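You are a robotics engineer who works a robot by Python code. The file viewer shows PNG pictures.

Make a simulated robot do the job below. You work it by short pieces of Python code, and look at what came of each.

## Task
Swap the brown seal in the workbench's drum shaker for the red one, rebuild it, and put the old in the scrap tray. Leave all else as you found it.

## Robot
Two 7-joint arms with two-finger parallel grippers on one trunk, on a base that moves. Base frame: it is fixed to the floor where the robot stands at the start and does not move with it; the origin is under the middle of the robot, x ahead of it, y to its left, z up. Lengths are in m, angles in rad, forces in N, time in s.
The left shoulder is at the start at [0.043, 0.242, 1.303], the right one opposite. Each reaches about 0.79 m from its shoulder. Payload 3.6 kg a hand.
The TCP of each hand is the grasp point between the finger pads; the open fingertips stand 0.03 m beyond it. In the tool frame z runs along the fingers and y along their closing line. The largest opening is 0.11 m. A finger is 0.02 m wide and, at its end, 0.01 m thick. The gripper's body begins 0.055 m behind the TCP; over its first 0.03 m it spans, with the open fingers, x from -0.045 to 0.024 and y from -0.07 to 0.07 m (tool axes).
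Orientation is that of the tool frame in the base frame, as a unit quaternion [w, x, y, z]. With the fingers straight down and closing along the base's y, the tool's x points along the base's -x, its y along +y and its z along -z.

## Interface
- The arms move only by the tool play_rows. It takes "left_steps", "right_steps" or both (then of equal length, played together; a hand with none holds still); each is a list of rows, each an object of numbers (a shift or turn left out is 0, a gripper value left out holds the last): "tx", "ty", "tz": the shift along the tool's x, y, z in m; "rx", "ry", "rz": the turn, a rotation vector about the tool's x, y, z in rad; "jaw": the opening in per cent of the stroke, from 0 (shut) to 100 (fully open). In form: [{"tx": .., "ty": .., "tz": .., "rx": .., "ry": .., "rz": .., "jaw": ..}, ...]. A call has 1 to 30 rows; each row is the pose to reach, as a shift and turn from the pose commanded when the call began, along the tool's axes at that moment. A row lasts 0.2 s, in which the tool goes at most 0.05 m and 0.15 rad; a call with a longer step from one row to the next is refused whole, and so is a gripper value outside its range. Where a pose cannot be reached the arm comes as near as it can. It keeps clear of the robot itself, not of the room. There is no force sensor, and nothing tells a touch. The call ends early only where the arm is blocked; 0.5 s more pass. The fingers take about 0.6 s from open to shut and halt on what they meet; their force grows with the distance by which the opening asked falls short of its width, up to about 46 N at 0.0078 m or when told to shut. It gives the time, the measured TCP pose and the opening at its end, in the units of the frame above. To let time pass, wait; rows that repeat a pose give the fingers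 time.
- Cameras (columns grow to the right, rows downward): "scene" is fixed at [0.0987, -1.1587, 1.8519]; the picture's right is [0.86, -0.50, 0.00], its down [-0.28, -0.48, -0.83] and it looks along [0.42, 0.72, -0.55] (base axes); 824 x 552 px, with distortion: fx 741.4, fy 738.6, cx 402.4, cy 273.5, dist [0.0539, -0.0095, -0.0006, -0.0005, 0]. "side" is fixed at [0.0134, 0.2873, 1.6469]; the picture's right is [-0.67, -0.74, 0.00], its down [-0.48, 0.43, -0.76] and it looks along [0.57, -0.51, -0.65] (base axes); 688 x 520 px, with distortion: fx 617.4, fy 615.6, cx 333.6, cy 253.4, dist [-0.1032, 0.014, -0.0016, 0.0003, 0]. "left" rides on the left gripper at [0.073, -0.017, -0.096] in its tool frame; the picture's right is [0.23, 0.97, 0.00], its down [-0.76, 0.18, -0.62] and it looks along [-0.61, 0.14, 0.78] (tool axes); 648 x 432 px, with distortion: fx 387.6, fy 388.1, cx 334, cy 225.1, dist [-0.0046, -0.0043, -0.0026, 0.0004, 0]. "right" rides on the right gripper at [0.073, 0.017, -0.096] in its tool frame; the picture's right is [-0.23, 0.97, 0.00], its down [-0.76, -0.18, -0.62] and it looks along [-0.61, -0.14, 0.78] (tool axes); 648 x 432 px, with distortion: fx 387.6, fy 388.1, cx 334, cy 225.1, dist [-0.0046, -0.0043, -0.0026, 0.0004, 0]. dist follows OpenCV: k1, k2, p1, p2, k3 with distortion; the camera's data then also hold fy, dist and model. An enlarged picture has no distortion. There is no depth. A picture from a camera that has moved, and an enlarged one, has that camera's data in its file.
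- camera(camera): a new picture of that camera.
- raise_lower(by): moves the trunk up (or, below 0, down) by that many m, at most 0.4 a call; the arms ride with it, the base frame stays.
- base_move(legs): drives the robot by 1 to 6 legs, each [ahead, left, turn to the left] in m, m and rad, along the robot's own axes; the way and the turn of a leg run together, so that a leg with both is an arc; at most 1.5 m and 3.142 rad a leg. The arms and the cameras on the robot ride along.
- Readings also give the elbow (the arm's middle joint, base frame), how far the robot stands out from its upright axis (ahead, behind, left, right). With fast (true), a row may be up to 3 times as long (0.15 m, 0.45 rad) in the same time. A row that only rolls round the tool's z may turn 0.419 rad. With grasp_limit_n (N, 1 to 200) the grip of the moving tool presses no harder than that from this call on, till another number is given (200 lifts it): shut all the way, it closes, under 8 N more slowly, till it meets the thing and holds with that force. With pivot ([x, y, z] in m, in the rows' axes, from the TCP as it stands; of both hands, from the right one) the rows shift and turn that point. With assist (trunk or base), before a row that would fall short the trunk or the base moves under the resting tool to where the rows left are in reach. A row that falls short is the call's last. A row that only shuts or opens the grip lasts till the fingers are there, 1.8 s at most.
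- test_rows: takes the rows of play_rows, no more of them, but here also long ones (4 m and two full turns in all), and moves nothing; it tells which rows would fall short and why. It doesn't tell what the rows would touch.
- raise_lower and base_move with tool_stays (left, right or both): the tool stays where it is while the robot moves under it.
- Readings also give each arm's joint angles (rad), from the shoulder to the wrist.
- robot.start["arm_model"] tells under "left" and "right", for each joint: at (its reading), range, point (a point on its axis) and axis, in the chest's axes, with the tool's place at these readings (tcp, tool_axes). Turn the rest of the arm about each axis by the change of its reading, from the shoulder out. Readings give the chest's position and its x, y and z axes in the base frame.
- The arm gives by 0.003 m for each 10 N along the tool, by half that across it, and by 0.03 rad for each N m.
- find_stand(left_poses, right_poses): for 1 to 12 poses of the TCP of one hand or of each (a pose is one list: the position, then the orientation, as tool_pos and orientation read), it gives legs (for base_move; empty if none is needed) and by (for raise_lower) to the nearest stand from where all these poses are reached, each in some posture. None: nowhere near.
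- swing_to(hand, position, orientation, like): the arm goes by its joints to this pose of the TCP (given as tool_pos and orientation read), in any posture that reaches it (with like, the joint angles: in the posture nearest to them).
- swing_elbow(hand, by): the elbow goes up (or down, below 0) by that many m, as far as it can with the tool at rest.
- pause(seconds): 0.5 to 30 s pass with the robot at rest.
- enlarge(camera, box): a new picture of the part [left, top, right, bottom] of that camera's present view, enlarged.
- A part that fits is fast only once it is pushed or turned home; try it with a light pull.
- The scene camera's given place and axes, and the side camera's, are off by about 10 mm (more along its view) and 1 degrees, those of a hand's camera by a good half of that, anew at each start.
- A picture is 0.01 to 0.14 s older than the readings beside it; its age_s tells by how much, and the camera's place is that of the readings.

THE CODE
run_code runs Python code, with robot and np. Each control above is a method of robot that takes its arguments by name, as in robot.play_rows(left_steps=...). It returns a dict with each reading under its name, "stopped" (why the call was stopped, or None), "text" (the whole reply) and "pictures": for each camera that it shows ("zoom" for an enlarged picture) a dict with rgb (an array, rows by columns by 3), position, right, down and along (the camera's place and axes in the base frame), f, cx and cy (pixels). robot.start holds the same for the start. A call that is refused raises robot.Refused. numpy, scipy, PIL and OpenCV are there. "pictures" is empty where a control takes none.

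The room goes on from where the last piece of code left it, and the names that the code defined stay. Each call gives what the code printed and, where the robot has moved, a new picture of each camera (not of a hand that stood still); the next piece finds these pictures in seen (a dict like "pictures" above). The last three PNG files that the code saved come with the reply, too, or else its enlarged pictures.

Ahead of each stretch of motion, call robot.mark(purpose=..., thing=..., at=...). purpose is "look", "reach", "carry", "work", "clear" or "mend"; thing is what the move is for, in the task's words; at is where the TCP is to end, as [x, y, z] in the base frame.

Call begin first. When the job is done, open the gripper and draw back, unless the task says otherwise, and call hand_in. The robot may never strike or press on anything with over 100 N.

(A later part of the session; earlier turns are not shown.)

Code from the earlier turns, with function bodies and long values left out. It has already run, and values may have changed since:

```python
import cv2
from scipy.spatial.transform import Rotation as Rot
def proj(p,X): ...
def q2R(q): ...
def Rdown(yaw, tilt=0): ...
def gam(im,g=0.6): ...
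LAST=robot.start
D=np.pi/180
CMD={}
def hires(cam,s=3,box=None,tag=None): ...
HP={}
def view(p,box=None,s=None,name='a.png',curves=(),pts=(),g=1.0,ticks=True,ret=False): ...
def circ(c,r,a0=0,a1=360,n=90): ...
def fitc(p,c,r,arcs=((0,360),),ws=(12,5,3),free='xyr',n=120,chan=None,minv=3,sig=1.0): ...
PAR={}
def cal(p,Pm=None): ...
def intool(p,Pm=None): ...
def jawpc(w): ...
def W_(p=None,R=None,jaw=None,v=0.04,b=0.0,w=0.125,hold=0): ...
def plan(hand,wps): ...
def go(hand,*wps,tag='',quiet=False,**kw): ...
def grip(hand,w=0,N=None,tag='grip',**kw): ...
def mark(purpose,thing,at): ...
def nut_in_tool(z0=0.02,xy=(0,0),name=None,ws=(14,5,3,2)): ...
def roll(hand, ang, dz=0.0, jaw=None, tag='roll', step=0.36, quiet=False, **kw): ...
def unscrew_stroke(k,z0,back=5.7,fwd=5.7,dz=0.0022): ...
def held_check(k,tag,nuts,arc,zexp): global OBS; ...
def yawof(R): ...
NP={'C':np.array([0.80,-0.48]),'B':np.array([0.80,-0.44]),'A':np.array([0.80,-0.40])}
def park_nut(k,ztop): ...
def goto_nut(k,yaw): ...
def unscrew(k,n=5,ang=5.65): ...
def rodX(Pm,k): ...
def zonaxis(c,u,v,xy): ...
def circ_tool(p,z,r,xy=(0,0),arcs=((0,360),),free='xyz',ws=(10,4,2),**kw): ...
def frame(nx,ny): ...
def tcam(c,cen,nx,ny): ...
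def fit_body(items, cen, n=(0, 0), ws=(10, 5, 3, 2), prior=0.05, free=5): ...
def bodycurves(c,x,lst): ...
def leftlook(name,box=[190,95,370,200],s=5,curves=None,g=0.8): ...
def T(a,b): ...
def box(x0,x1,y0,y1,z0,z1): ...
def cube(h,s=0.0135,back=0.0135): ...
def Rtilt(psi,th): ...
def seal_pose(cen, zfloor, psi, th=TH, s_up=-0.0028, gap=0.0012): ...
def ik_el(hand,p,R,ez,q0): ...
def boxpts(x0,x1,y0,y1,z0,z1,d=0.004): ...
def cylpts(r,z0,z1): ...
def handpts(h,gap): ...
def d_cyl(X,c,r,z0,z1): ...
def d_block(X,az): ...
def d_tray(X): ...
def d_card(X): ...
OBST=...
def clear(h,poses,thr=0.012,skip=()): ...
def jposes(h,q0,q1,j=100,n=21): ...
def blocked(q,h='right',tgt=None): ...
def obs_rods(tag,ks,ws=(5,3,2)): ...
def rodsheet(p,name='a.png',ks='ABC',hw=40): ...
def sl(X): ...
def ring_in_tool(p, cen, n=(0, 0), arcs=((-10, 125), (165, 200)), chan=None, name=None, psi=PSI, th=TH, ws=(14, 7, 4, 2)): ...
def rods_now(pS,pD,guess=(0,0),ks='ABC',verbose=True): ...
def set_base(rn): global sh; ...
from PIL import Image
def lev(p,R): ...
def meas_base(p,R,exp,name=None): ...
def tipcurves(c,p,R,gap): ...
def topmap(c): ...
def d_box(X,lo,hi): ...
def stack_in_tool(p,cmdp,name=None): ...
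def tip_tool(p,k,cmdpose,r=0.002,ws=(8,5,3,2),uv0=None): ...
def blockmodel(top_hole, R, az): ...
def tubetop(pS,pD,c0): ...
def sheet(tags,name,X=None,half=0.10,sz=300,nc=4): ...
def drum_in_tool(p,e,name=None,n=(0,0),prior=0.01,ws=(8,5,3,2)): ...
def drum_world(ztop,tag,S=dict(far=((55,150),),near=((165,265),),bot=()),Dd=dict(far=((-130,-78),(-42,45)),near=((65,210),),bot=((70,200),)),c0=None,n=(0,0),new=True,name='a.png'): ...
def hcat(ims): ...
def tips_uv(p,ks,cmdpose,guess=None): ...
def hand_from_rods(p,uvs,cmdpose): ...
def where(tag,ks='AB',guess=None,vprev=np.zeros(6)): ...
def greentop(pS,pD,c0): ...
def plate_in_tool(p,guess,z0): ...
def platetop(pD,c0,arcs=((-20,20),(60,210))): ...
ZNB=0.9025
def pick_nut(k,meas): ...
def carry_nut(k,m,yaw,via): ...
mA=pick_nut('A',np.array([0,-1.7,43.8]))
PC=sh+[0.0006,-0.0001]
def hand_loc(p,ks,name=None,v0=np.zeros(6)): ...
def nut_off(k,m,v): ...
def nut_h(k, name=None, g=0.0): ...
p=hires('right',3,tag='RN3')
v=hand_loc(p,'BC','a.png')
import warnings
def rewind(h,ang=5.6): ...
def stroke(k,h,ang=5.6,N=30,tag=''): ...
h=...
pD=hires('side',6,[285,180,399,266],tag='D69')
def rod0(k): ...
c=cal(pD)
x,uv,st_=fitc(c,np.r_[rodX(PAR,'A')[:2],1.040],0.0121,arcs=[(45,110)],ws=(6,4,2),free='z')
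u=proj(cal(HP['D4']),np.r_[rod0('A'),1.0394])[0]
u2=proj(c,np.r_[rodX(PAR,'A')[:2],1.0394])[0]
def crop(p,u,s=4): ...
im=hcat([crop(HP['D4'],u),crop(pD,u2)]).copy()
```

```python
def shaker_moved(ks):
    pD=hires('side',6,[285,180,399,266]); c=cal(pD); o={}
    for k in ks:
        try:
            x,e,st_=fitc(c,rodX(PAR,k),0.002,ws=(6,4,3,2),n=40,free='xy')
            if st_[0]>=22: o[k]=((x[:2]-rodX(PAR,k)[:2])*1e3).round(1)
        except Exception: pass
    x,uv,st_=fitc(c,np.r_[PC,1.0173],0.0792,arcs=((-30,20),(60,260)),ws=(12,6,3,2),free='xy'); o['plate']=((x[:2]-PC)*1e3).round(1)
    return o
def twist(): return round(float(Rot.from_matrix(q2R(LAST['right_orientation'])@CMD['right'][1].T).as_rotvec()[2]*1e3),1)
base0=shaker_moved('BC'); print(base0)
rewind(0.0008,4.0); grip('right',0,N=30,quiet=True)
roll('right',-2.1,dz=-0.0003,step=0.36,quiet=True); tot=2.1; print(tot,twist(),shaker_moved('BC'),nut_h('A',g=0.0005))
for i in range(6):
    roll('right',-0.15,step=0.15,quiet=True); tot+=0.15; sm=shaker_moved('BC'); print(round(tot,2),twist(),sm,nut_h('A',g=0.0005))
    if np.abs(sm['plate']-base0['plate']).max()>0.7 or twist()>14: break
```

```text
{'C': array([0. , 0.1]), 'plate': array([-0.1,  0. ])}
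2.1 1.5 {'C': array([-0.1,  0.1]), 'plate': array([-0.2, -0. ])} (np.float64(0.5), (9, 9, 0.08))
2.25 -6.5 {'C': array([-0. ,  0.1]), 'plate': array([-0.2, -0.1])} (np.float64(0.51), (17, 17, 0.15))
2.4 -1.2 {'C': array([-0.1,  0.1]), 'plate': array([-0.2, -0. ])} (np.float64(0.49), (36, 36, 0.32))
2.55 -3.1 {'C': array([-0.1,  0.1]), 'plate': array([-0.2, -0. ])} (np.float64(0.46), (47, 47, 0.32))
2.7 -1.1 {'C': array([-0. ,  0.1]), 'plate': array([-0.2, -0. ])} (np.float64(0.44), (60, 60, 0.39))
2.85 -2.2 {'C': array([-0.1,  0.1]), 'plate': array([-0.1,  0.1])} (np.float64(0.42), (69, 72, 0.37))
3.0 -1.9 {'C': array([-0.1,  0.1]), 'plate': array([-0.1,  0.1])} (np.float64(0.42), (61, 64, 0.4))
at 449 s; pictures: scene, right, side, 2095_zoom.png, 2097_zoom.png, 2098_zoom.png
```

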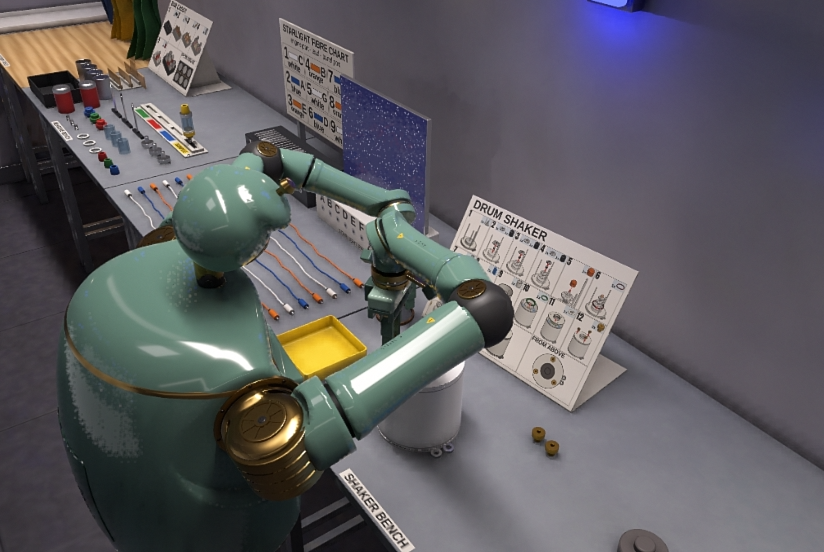

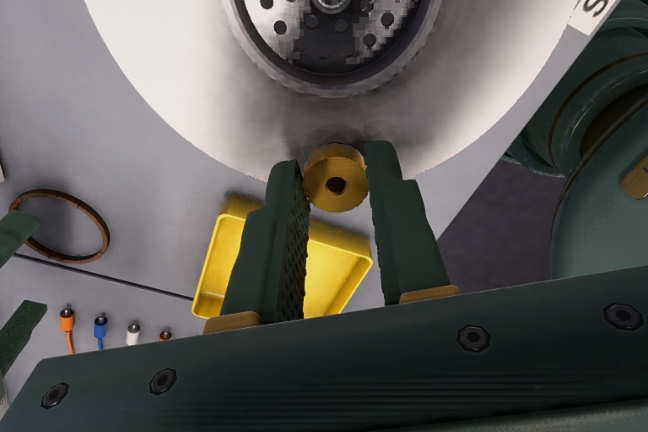

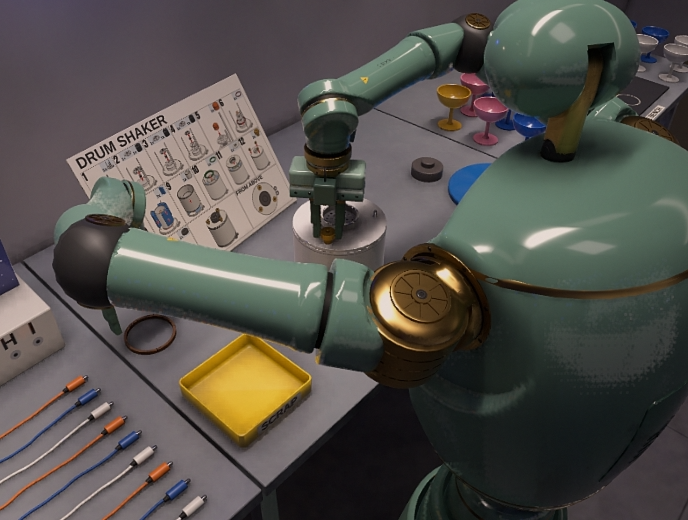

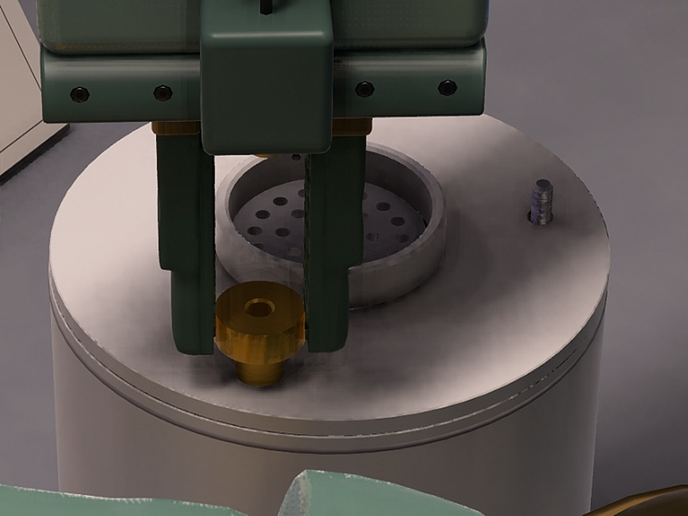

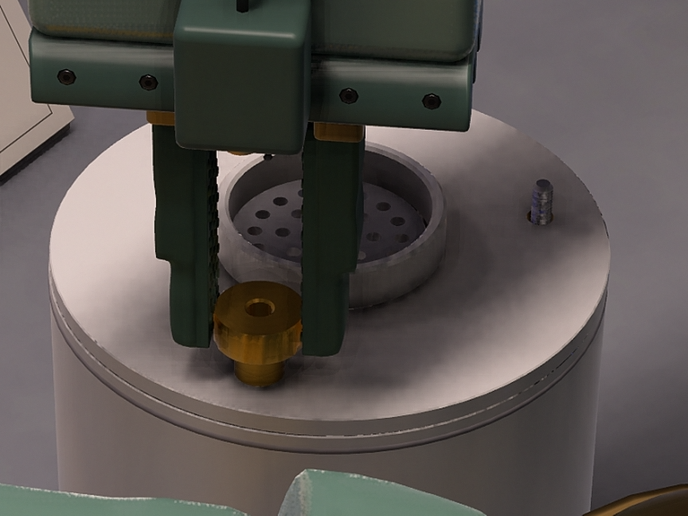

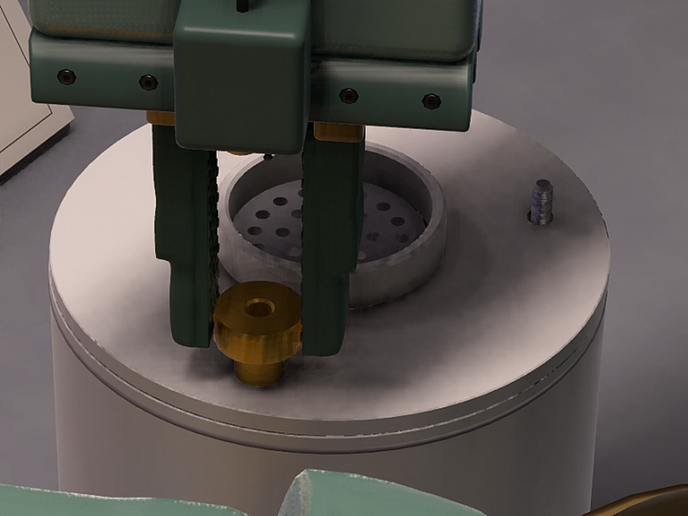

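```python
def nutpic(tag): 
    p=hires('right',6,[281,125,389,225],tag=tag); return view(p,s=0.6,g=0.6,ticks=False,ret=True)
ims=[nutpic('n0')]
for i in range(6):
    roll('right',-0.16,step=0.16,quiet=True); tot+=0.16; sm=shaker_moved('BC'); print(round(tot,2),twist(),sm,nut_h('A',g=0.0005),LAST['right_finger_gap'],round(LAST['right_joint angles'][6],3)); ims.append(nutpic('n%d'%(i+1)))
    if np.abs(sm['plate']-base0['plate']).max()>0.7 or twist()>14: break
while len(ims)%4: ims.append(np.zeros_like(ims[0]))
Image.fromarray(np.vstack([np.hstack(ims[i:i+4]) for i in range(0,len(ims),4)])).save('a.png')
```

```text
3.16 4.2 {'C': array([-0.1,  0.1]), 'plate': array([-0.2,  0.1])} (np.float64(0.43), (57, 59, 0.41)) 0.0231 2.073
3.32 5.4 {'C': array([-0.1,  0.1]), 'plate': array([-0.2,  0.1])} (np.float64(0.42), (52, 55, 0.4)) 0.0231 2.225
3.48 4.9 {'C': array([-0.1,  0.1]), 'plate': array([-0.2,  0.1])} (np.float64(0.42), (51, 51, 0.31)) 0.0234 2.379
3.64 3.0 {'C': array([-0.1,  0.2]), 'plate': array([-0.2,  0.1])} (np.float64(0.36), (30, 30, 0.21)) 0.0237 2.546
3.8 0.4 {'C': array([-0.1,  0.1]), 'plate': array([-0.2,  0.1])} (np.float64(0.35), (24, 25, 0.24)) 0.0237 2.707
3.96 8.6 {'C': array([-0.1,  0.2]), 'plate': array([-0.2,  0.1])} (np.float64(0.34), (25, 26, 0.25)) 0.0236 2.848
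at 454 s; pictures: scene, right, side, a.png
```

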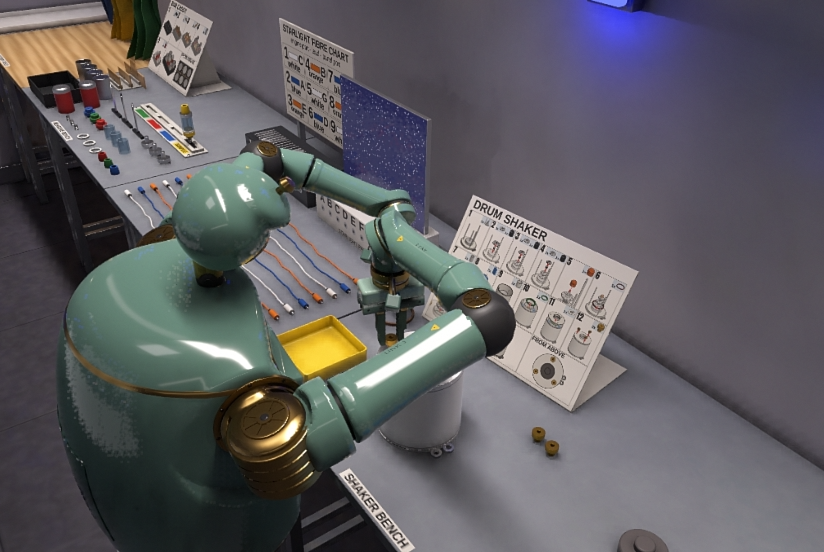

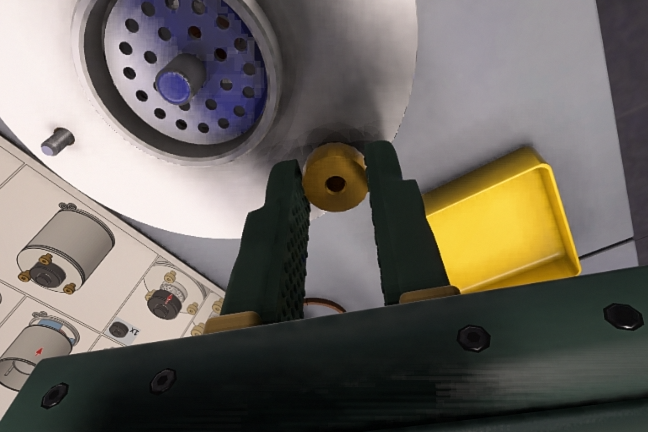

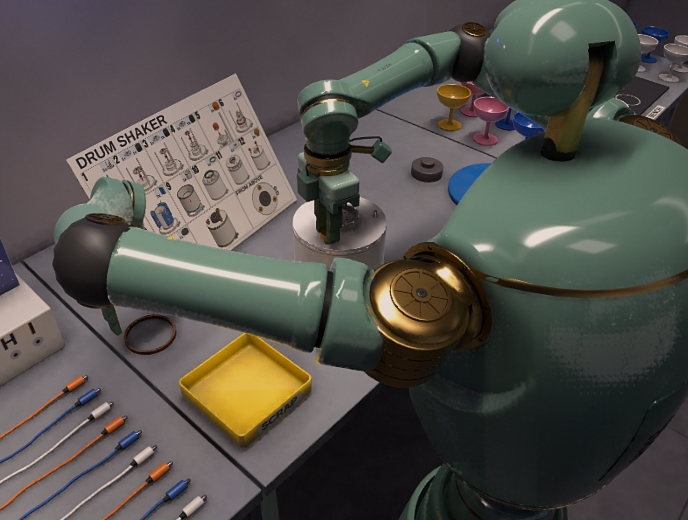

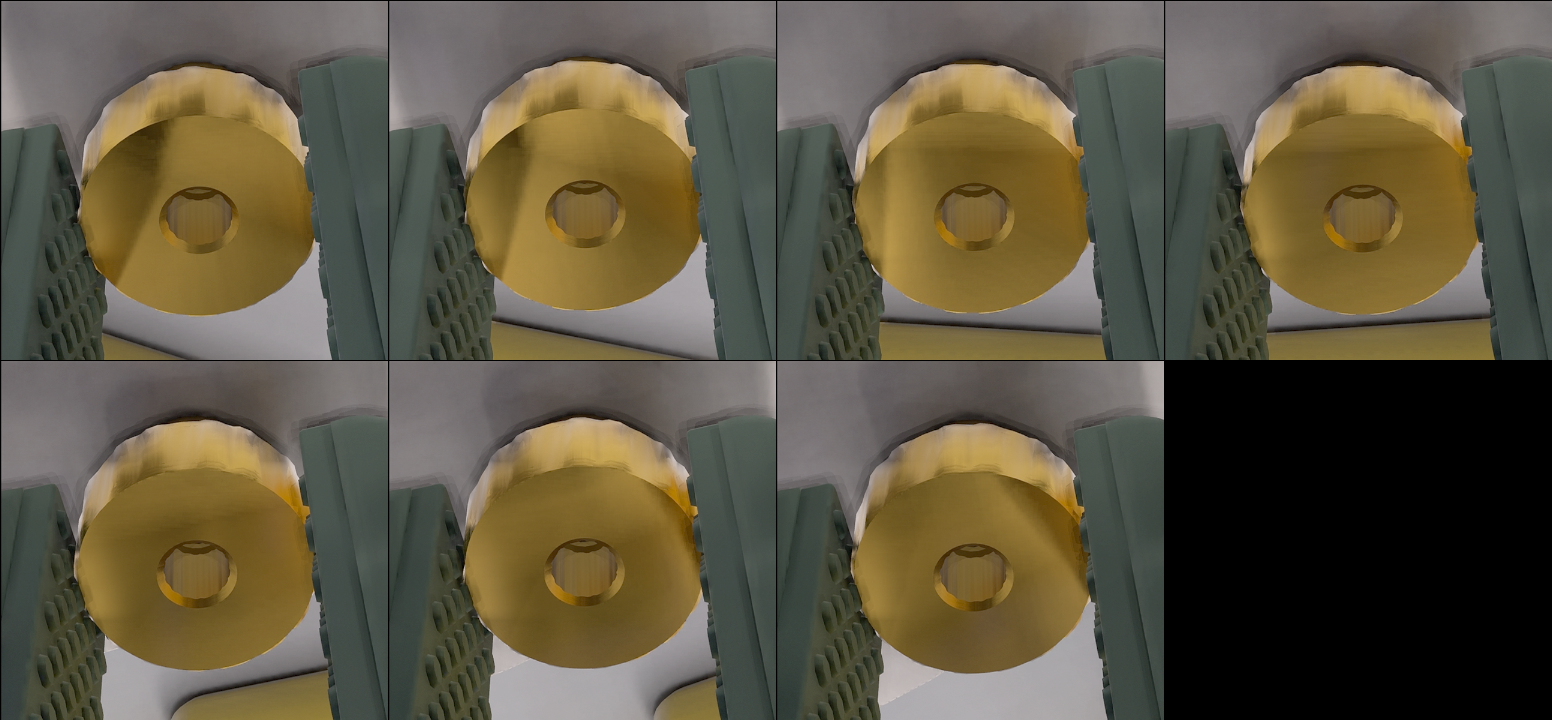

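```python
from scipy.ndimage import map_coordinates
def knurl(p,ret=False):
    ct=intool(p)
    x,uv,st_=fitc(ct,[0,0,0.021],0.0037,ws=(30,12,5,3),free='xy'); c0=x[:3]
    # outline of the head's lower edge, seen against the plate
    az=np.radians(np.arange(-62,50,0.5)); rr=np.arange(0.0105,0.0140,0.00002)
    A,Rr=np.meshgrid(az,rr,indexing='ij'); X=np.c_[c0[0]+(Rr*np.cos(A)).ravel(),c0[1]+(Rr*np.sin(A)).ravel(),np.full(A.size,c0[2]+0.0105)]
    uv=proj(ct,X); im=np.stack([map_coordinates(p['rgb'][...,c].astype(float),[uv[:,1],uv[:,0]],order=1) for c in range(3)],-1).reshape(*A.shape,3)
    return np.clip(im.transpose(1,0,2)[::-1],0,255).astype(np.uint8)
ims=[cv2.resize(gam(knurl(HP['n%d'%i]),0.7),(1120,120)) for i in range(7)]
Image.fromarray(np.vstack(ims)).save('a.png')
```

```text
at 454 s; pictures: a.png
```

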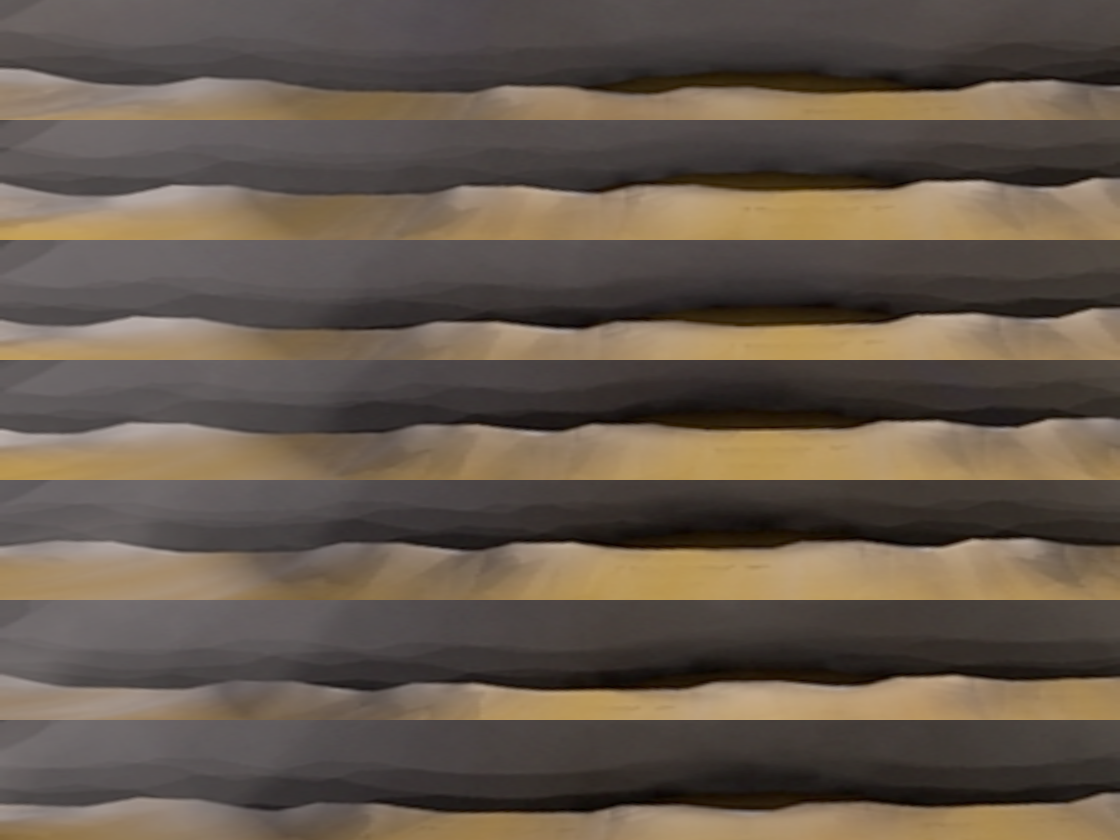

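```python
rewind(0.0004,0.75); grip('right',0,N=200,quiet=True)
K=[knurl(hires('right',6,[281,125,389,225],tag='m0'))]; print(twist(),nut_h('A',g=0.0005))
for i,a in enumerate((0.15,0.15,0.15)):
    roll('right',-a,step=0.2,quiet=True); sm=shaker_moved('BC'); print(twist(),sm,nut_h('A',g=0.0005),LAST['right_finger_gap']); K.append(knurl(hires('right',6,[281,125,389,225],tag='m%d'%(i+1))))
    if np.abs(sm['plate']-base0['plate']).max()>0.7: break
Image.fromarray(np.vstack([cv2.resize(gam(k,0.7),(1120,120)) for k in K])).save('a.png')
```

```text
3.1 (np.float64(0.35), (60, 63, 0.36))
2.1 {'C': array([-0.1,  0.2]), 'plate': array([-0.2,  0.2])} (np.float64(0.34), (54, 58, 0.34)) 0.0234
14.9 {'C': array([-0.1,  0.2]), 'plate': array([-0.2,  0.2])} (np.float64(0.34), (40, 47, 0.2)) 0.0232
17.4 {'C': array([-0.1,  0.2]), 'plate': array([-0.3,  0.2])} (np.float64(0.3), (31, 33, 0.29)) 0.0234
at 459 s; pictures: scene, right, side, a.png
```

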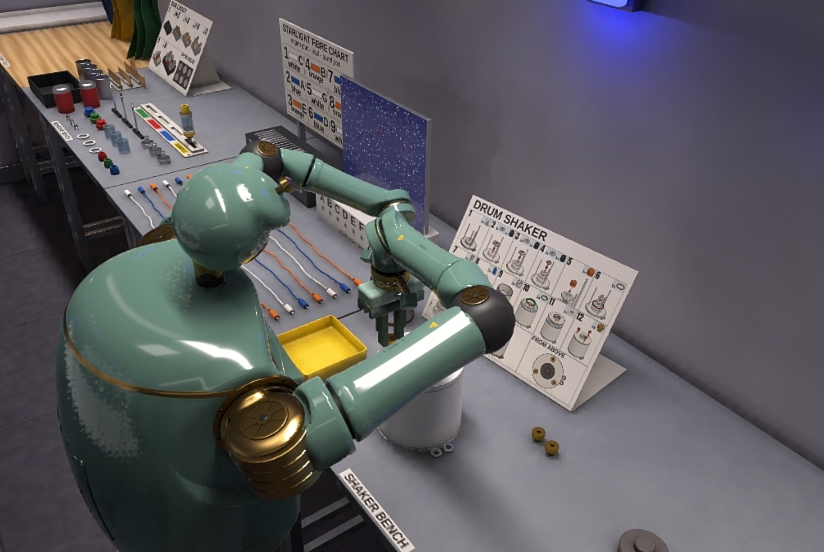

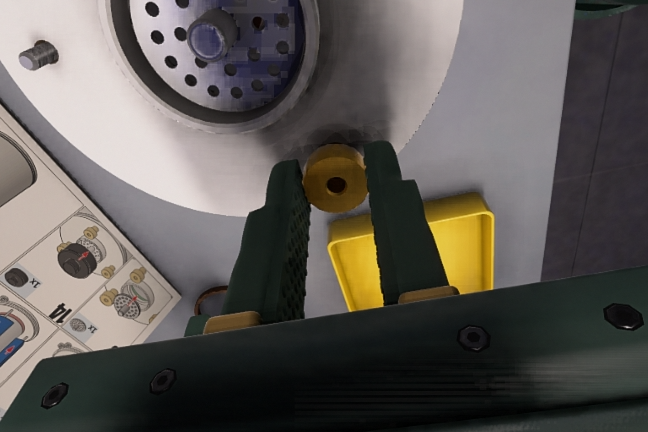

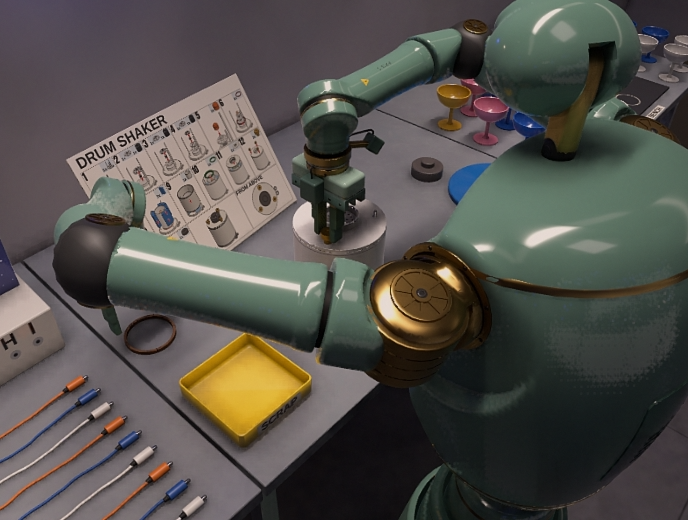

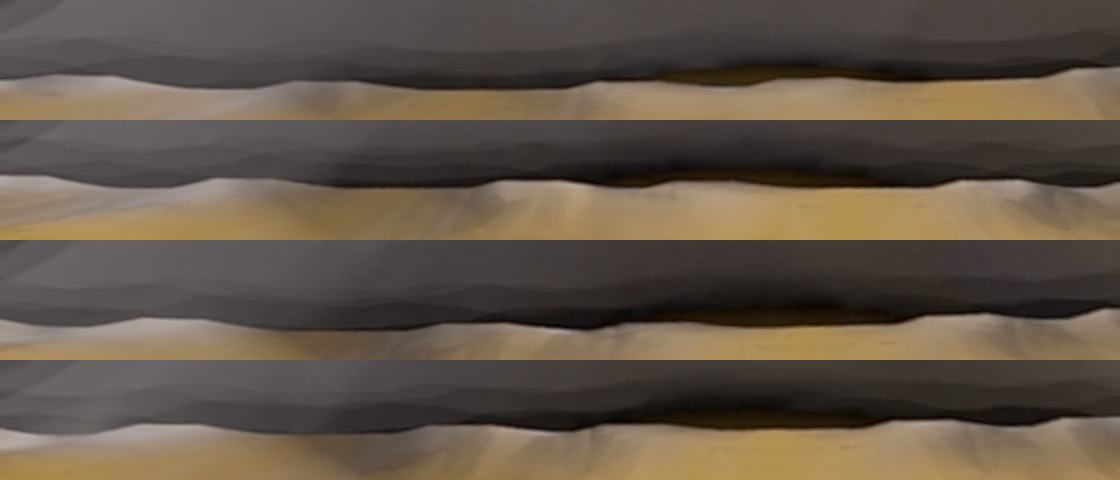

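```python
def cur_yaw():
    R=CMD['right'][1]; y=np.arctan2(-R[1,0],-R[0,0]); return y-2*np.pi if y>40*D else y
def leave_nut_to(k,t,R1yaw,jaw,purpose_thing):
    P,R=CMD['right']; y0=cur_yaw()
    mark('clear','brass nut',P+[0,0,0.035]); grip('right',0.032,quiet=True)
    OBST['nut'+k]=lambda X,k=k:d_cyl(X,rodX(PAR,k)[:2],0.0121,1.018,1.040)
    yy=lambda f:Rdown(y0+(R1yaw-y0)*f)
    wps=[W_(np.r_[P[:2],1.095],yy(0.12),v=0.015,b=0.012,w=0.135),W_(np.r_[(P[:2]*0.25+t[:2]*0.75),1.085],yy(0.6),jawpc(jaw),v=0.04,b=0.04,w=0.14),W_(t+[0,0,0.05],yy(0.97),v=0.04,b=0.02,w=0.14),W_(t,yy(1),v=0.02)]
    ps=plan('right',wps); clear('right',ps[3:],0.012)
    mark('reach',purpose_thing,t-[0,0,0.024]); go('right',*wps,tag='pre')
leave_nut_to('A',np.r_[NP['B']+[-0.0012,0],ZNB+0.024],-90*D,0.036,'brass nut')
m,st_=nut_in_tool(z0=0.0445,name='a.png'); print(m,st_)
print(nut_h('A','b.png',0.0004), shaker_moved('BC'))
```

```text
{}
pre right t 465.0 pos [ 0.7997 -0.4403  0.9274] err mm [ 0.9 -0.3  0.9] rot err mrad [-0.  3.  1.] gap 0.0354 q [ 1.76  0.3  -2.    1.11 -1.74  1.46 -1.23] elbow [ 0.58 -0.61  1.21] chest z 1.2052
[-0.9  0.5 45.6] (116, 118, 0.22)
(np.float64(0.29), (68, 71, 0.47)) {'B': array([-0.2,  0.1]), 'C': array([-0. ,  0.2]), 'plate': array([-0.3,  0.2])}
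at 465 s; pictures: scene, right, side, a.png, b.png
```

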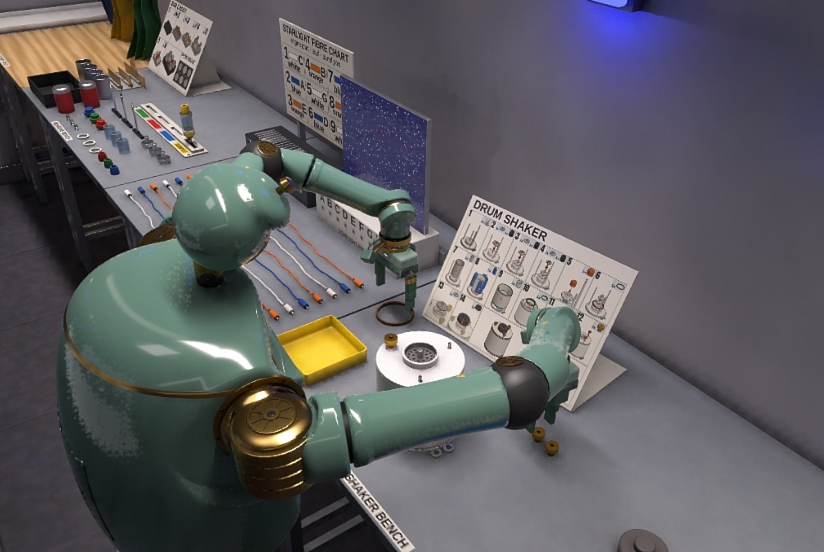

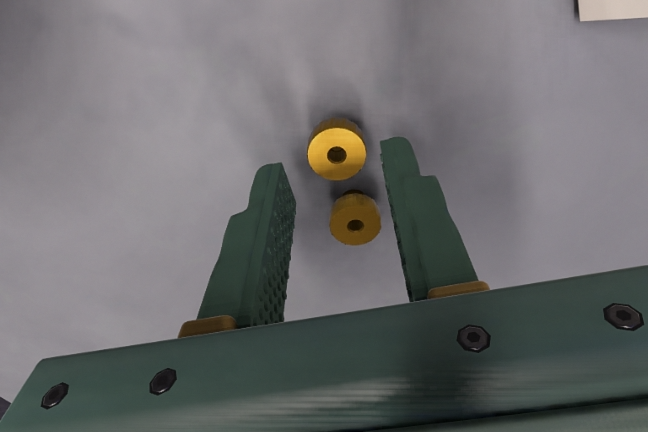

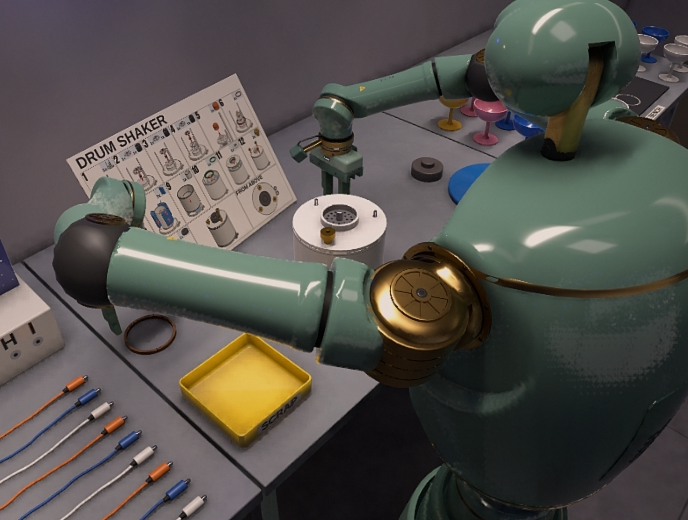

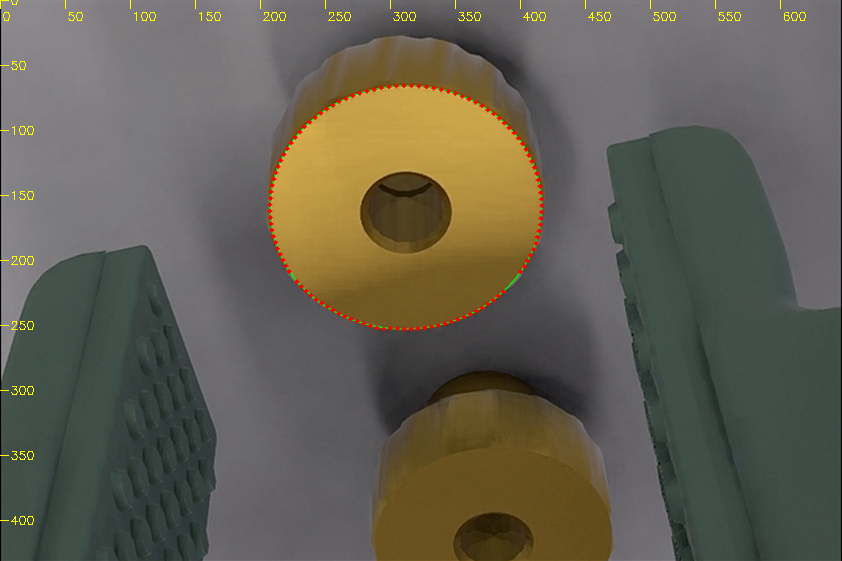

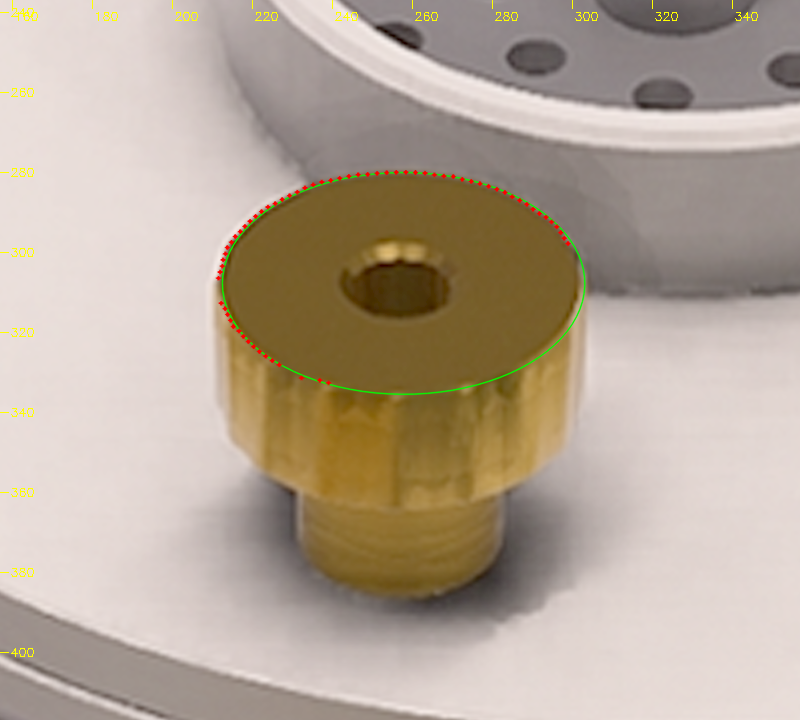

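```python
mB=pick_nut('B',m)
if not(abs(mB[0])<0.0012 and 0.0185<mB[2]<0.0235): raise RuntimeError('check nut')
xyN=carry_nut('B',mB,20*D,[0.785,-0.39,1.09])
p=hires('right',3,tag='RN4'); v=hand_loc(p,'C','b.png'); off=nut_off('B',mB,v)
pD=hires('side',6,[285,165,399,275],tag='D70'); cD=cal(pD); X=rodX(PAR,'B')+off
view(pD,[100,100,280,280],name='c.png',g=0.6,curves=[proj(cD,circ(X,0.007)),proj(cD,circ(X+[0,0,0.011],0.0121)),proj(cD,circ(X+[0,0,0.022],0.0121))])
```

```text
atNutB right t 466.3 pos [ 0.7987 -0.4411  0.9014] err mm [-0.5 -0.3  0.2] rot err mrad [-0.  3. -0.] gap 0.0336 q [ 1.71  0.29 -2.    1.08 -1.75  1.42 -1.23] elbow [ 0.58 -0.61  1.2 ] chest z 1.2052
grip right t 467.2 pos [ 0.7995 -0.4403  0.9017] err mm [0.3 0.5 0.5] rot err mrad [-3. -3. -3.] gap 0.0238 q [ 1.71  0.28 -2.01  1.09 -1.76  1.41 -1.22] elbow [ 0.58 -0.6   1.19] chest z 1.2052
nut in tool [ 0.1  0.  20.1] (87, 94, 0.33)
{}
overRodB right t 471.4 pos [ 0.6911 -0.2945  1.0761] err mm [-0.  -0.8  0. ] rot err mrad [-1.  4. -3.] gap 0.0238 q [ 2.09  0.12 -1.89  1.45 -1.64  1.64 -2.76] elbow [ 0.57 -0.55  1.31] chest z 1.2052
hand err [-0.43  0.8   0.38  0.12  0.03 -0.03] [] 54
nut bottom - rod tip [-0.83  0.81  3.98]
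at 471 s; pictures: scene, right, side, a.png, b.png, c.png
```

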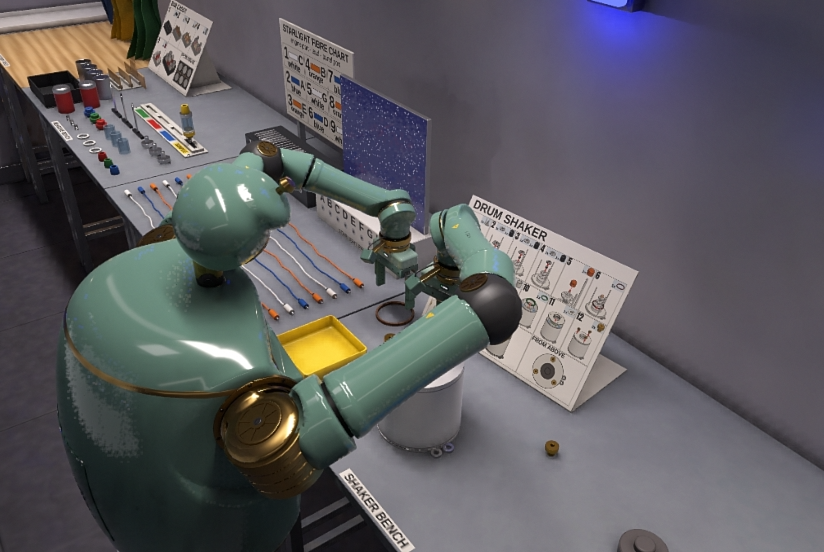

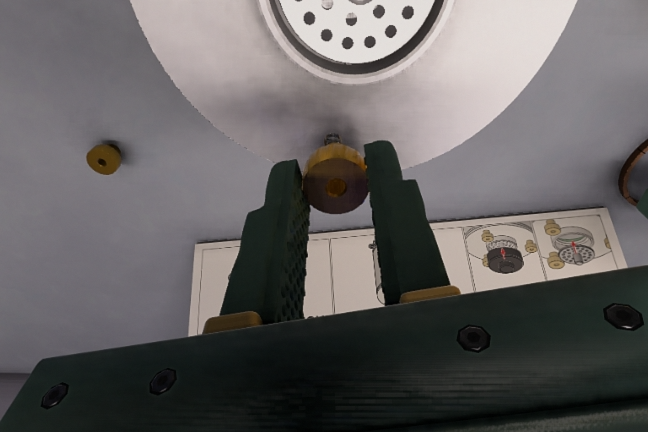

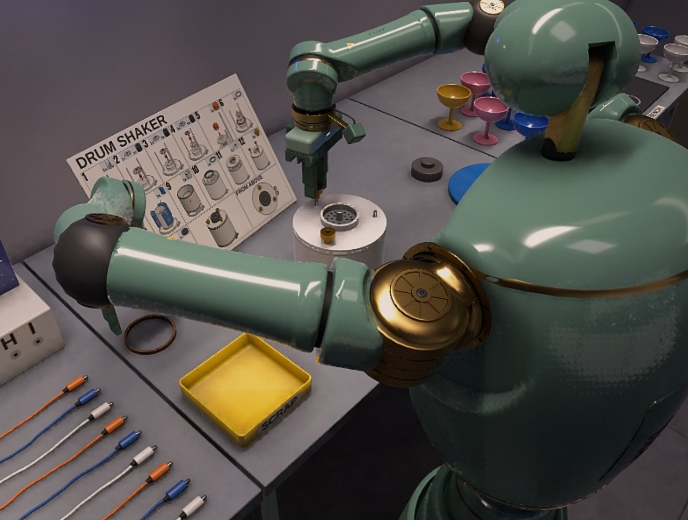

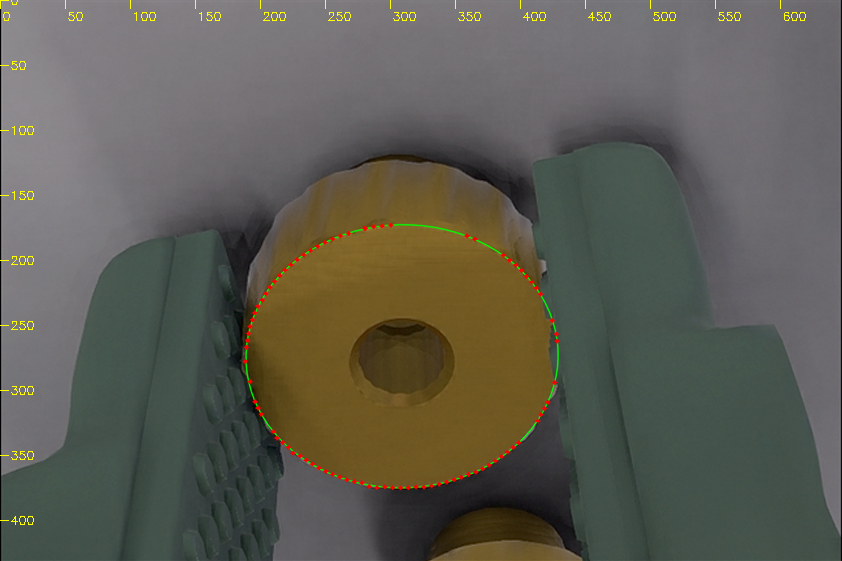

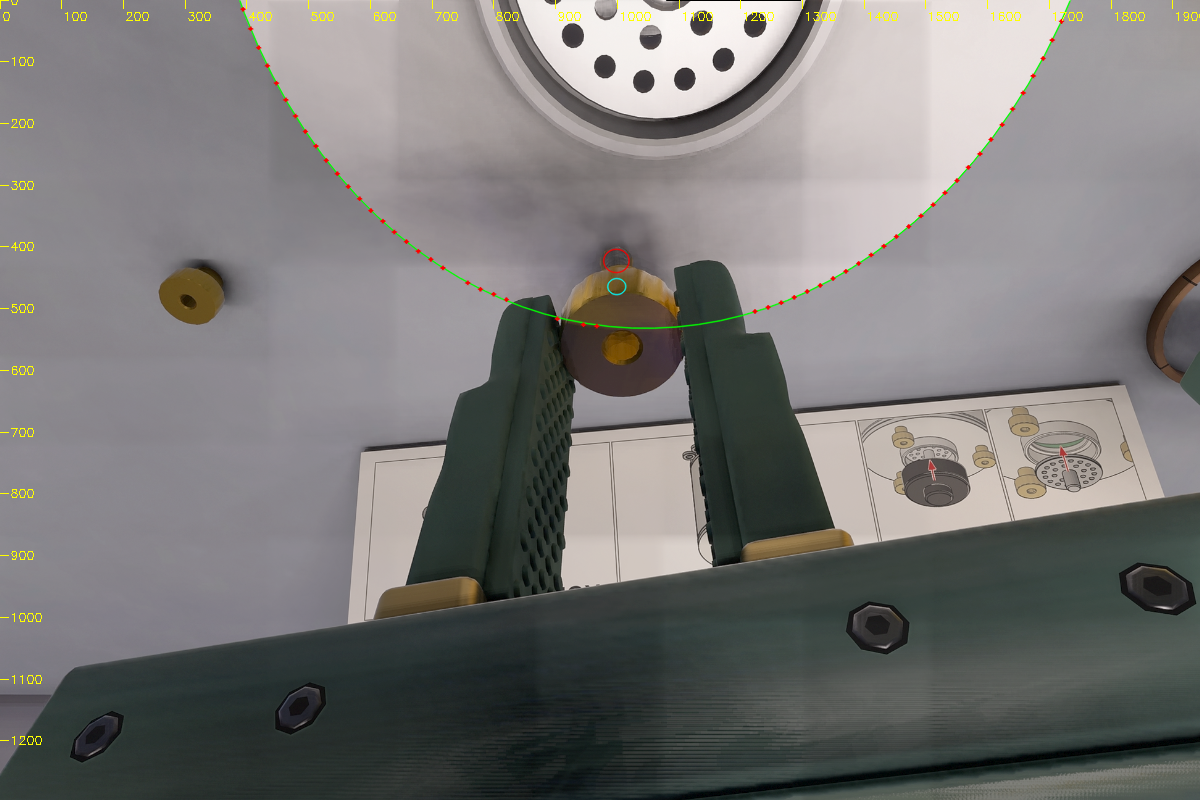

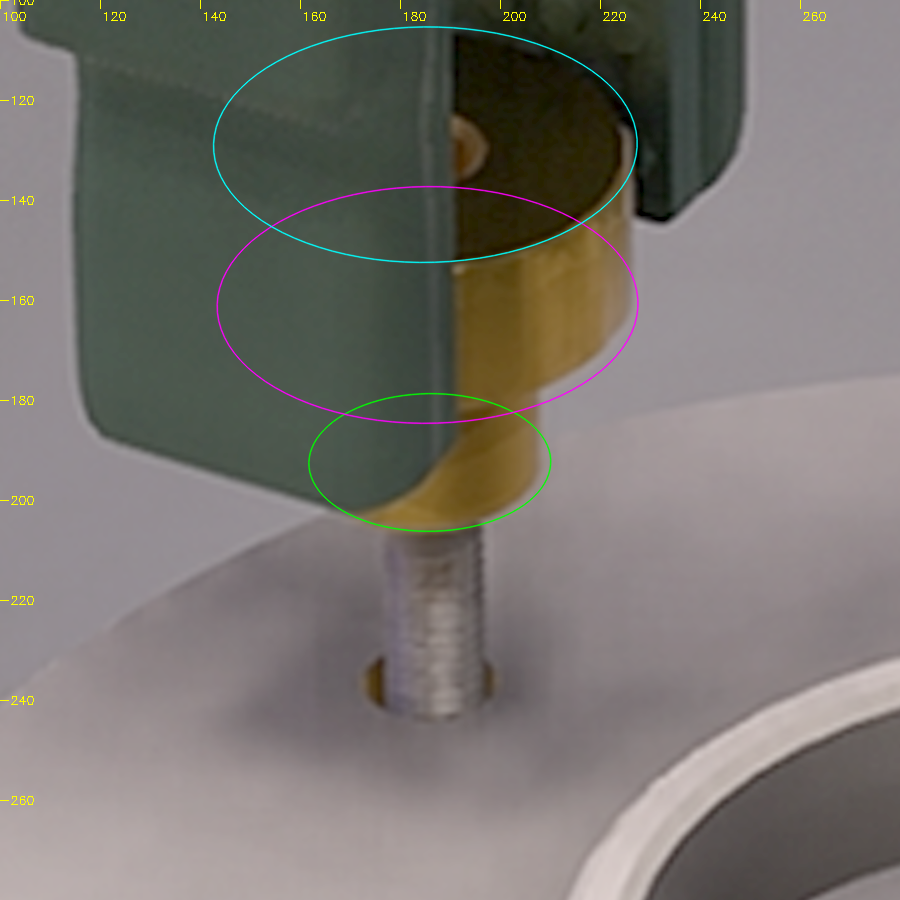

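```python
xyN2=xyN+[0.0004,-0.0008]
mark('work','brass nut',np.r_[xyN2,1.0615])
go('right',W_(np.r_[xyN2,1.0429+mB[2]],v=0.003),tag='nutOnB')
p=hires('right',3,tag='RN5'); v=hand_loc(p,''); off=nut_off('B',mB,v); r=nut_h('B','b.png',0.0048); print(r)
if -0.0092<off[2]<-0.006 and np.abs(off[:2]).max()<0.0013:
    roll('right',-5.6,dz=-0.0005,step=0.4,tag='B1'); print(nut_h('B','c.png',0.0036),shaker_moved('C'))
```

```text
nutOnB right t 472.6 pos [ 0.6911 -0.2942  1.0638] err mm [-0.4  0.3  0.8] rot err mrad [ 1.  4. -3.] gap 0.0237 q [ 2.07  0.12 -1.9   1.46 -1.65  1.62 -2.74] elbow [ 0.57 -0.55  1.3 ] chest z 1.2053
hand err [-0.79  0.76  1.88  0.09  0.09 -0.02] [] 49
nut bottom - rod tip [-0.8  -0.04 -7.62]
(np.float64(4.29), (6, 6, 0.29))
B1 right t 476.1 pos [ 0.6918 -0.2938  1.0638] err mm [0.3 0.7 1.3] rot err mrad [ 1.  3. -1.] gap 0.0235 q [ 1.91  0.16 -1.69  1.46 -1.93  1.83  2.82] elbow [ 0.58 -0.56  1.27] chest z 1.2056
(np.float64(3.49), (28, 28, 0.33)) {'C': array([0.1, 0.1]), 'plate': array([-0.1,  0.1])}
at 476 s; pictures: scene, right, side, b.png, c.png
```

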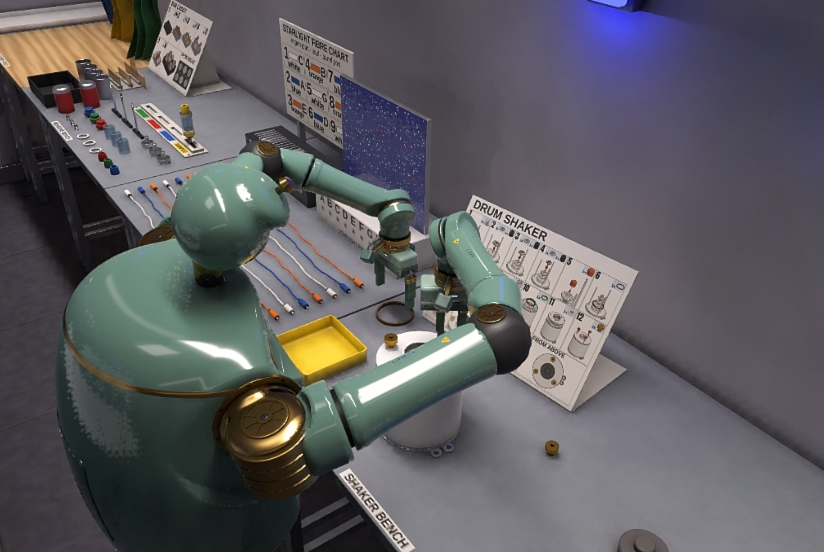

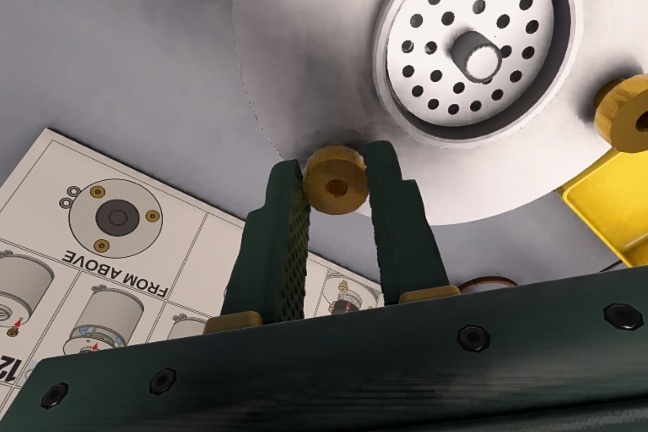

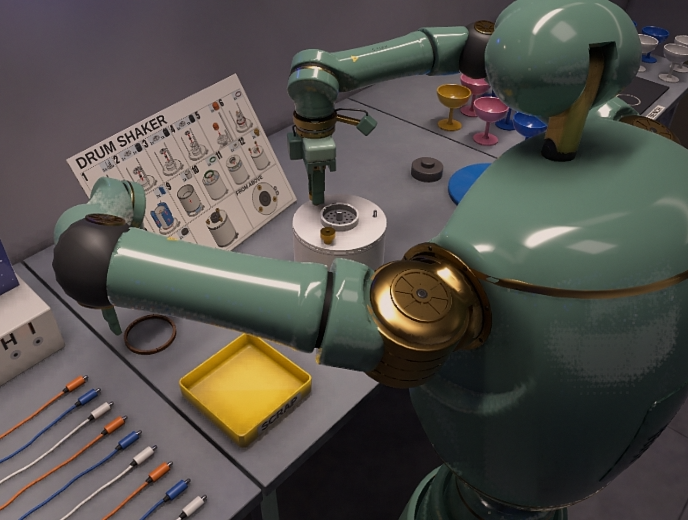

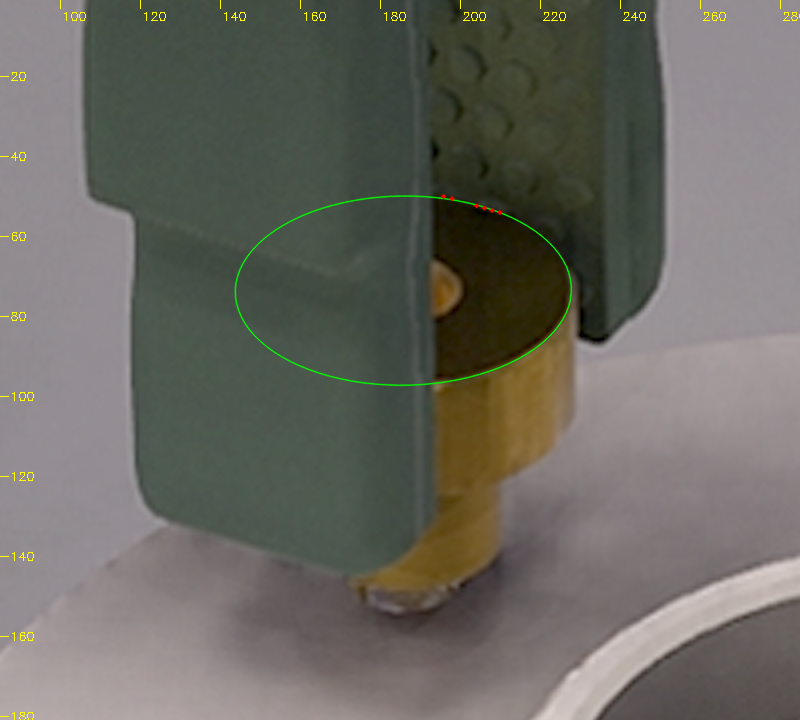

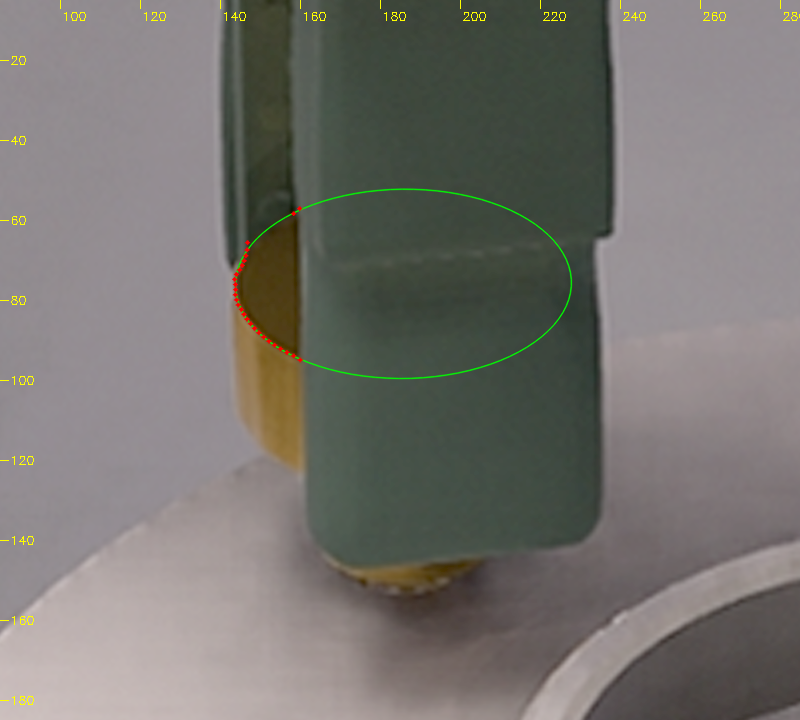

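```python
def finish(k,ks,first=3.3,steps=(0.25,0.2,0.2,0.15),rew=4.3):
    b0=shaker_moved(ks); rewind(0.0008,rew); grip('right',0,N=200,quiet=True)
    roll('right',-first,dz=-0.0005,step=0.33,quiet=True); tot=first; K=[]
    for a in (0,)+tuple(steps):
        if a: roll('right',-a,step=0.25,quiet=True); tot+=a
        sm=shaker_moved(ks); tw=twist(); print(round(tot,2),tw,sm,nut_h(k,g=0.0004),LAST['right_finger_gap']); K.append(knurl(hires('right',6,[281,125,389,225])))
        if np.abs(sm['plate']-b0['plate']).max()>0.9 or tw>13: break
    Image.fromarray(np.vstack([cv2.resize(gam(k_,0.7),(1120,120)) for k_ in K])).save('a.png')
h=0.0035
for i in (2,3,4): h=stroke('B',h,tag='B%d'%i)
assert 0.0005<h<0.0012
finish('B','C')
```

```text
B2 right t 484.4 pos [ 0.6922 -0.2931  1.063 ] err mm [0.7 1.4 0.3] rot err mrad [-1.  2. -4.] gap 0.0235 q [ 1.92  0.16 -1.69  1.47 -1.92  1.83  2.82] elbow [ 0.58 -0.56  1.26] chest z 1.2021
   height left (np.float64(2.79), (20, 24, 0.33))
B3 right t 492.7 pos [ 0.691  -0.2938  1.0631] err mm [-0.5  0.7  1.1] rot err mrad [-2. -4. -6.] gap 0.0241 q [ 1.92  0.16 -1.69  1.46 -1.93  1.83  2.82] elbow [ 0.58 -0.56  1.26] chest z 1.2033
   height left (np.float64(1.9), (30, 31, 0.3))
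B4 right t 501.2 pos [ 0.6915 -0.2948  1.0624] err mm [-0.  -0.3  1.3] rot err mrad [ 5. -4. -3.] gap 0.0241 q [ 1.9   0.16 -1.69  1.47 -1.94  1.82  2.83] elbow [ 0.59 -0.56  1.27] chest z 1.2081
   height left (np.float64(1.12), (27, 28, 0.31))
3.3 1.1 {'C': array([0. , 0.4]), 'plate': array([0.1, 0.1])} (np.float64(0.54), (53, 57, 0.2)) 0.0234
3.55 11.1 {'C': array([0. , 0.4]), 'plate': array([0.1, 0.2])} (np.float64(0.56), (34, 36, 0.1)) 0.0232
3.75 14.0 {'C': array([0. , 0.4]), 'plate': array([0.1, 0.1])} (np.float64(0.62), (32, 33, 0.28)) 0.0233
at 509 s; pictures: scene, right, side, a.png
```

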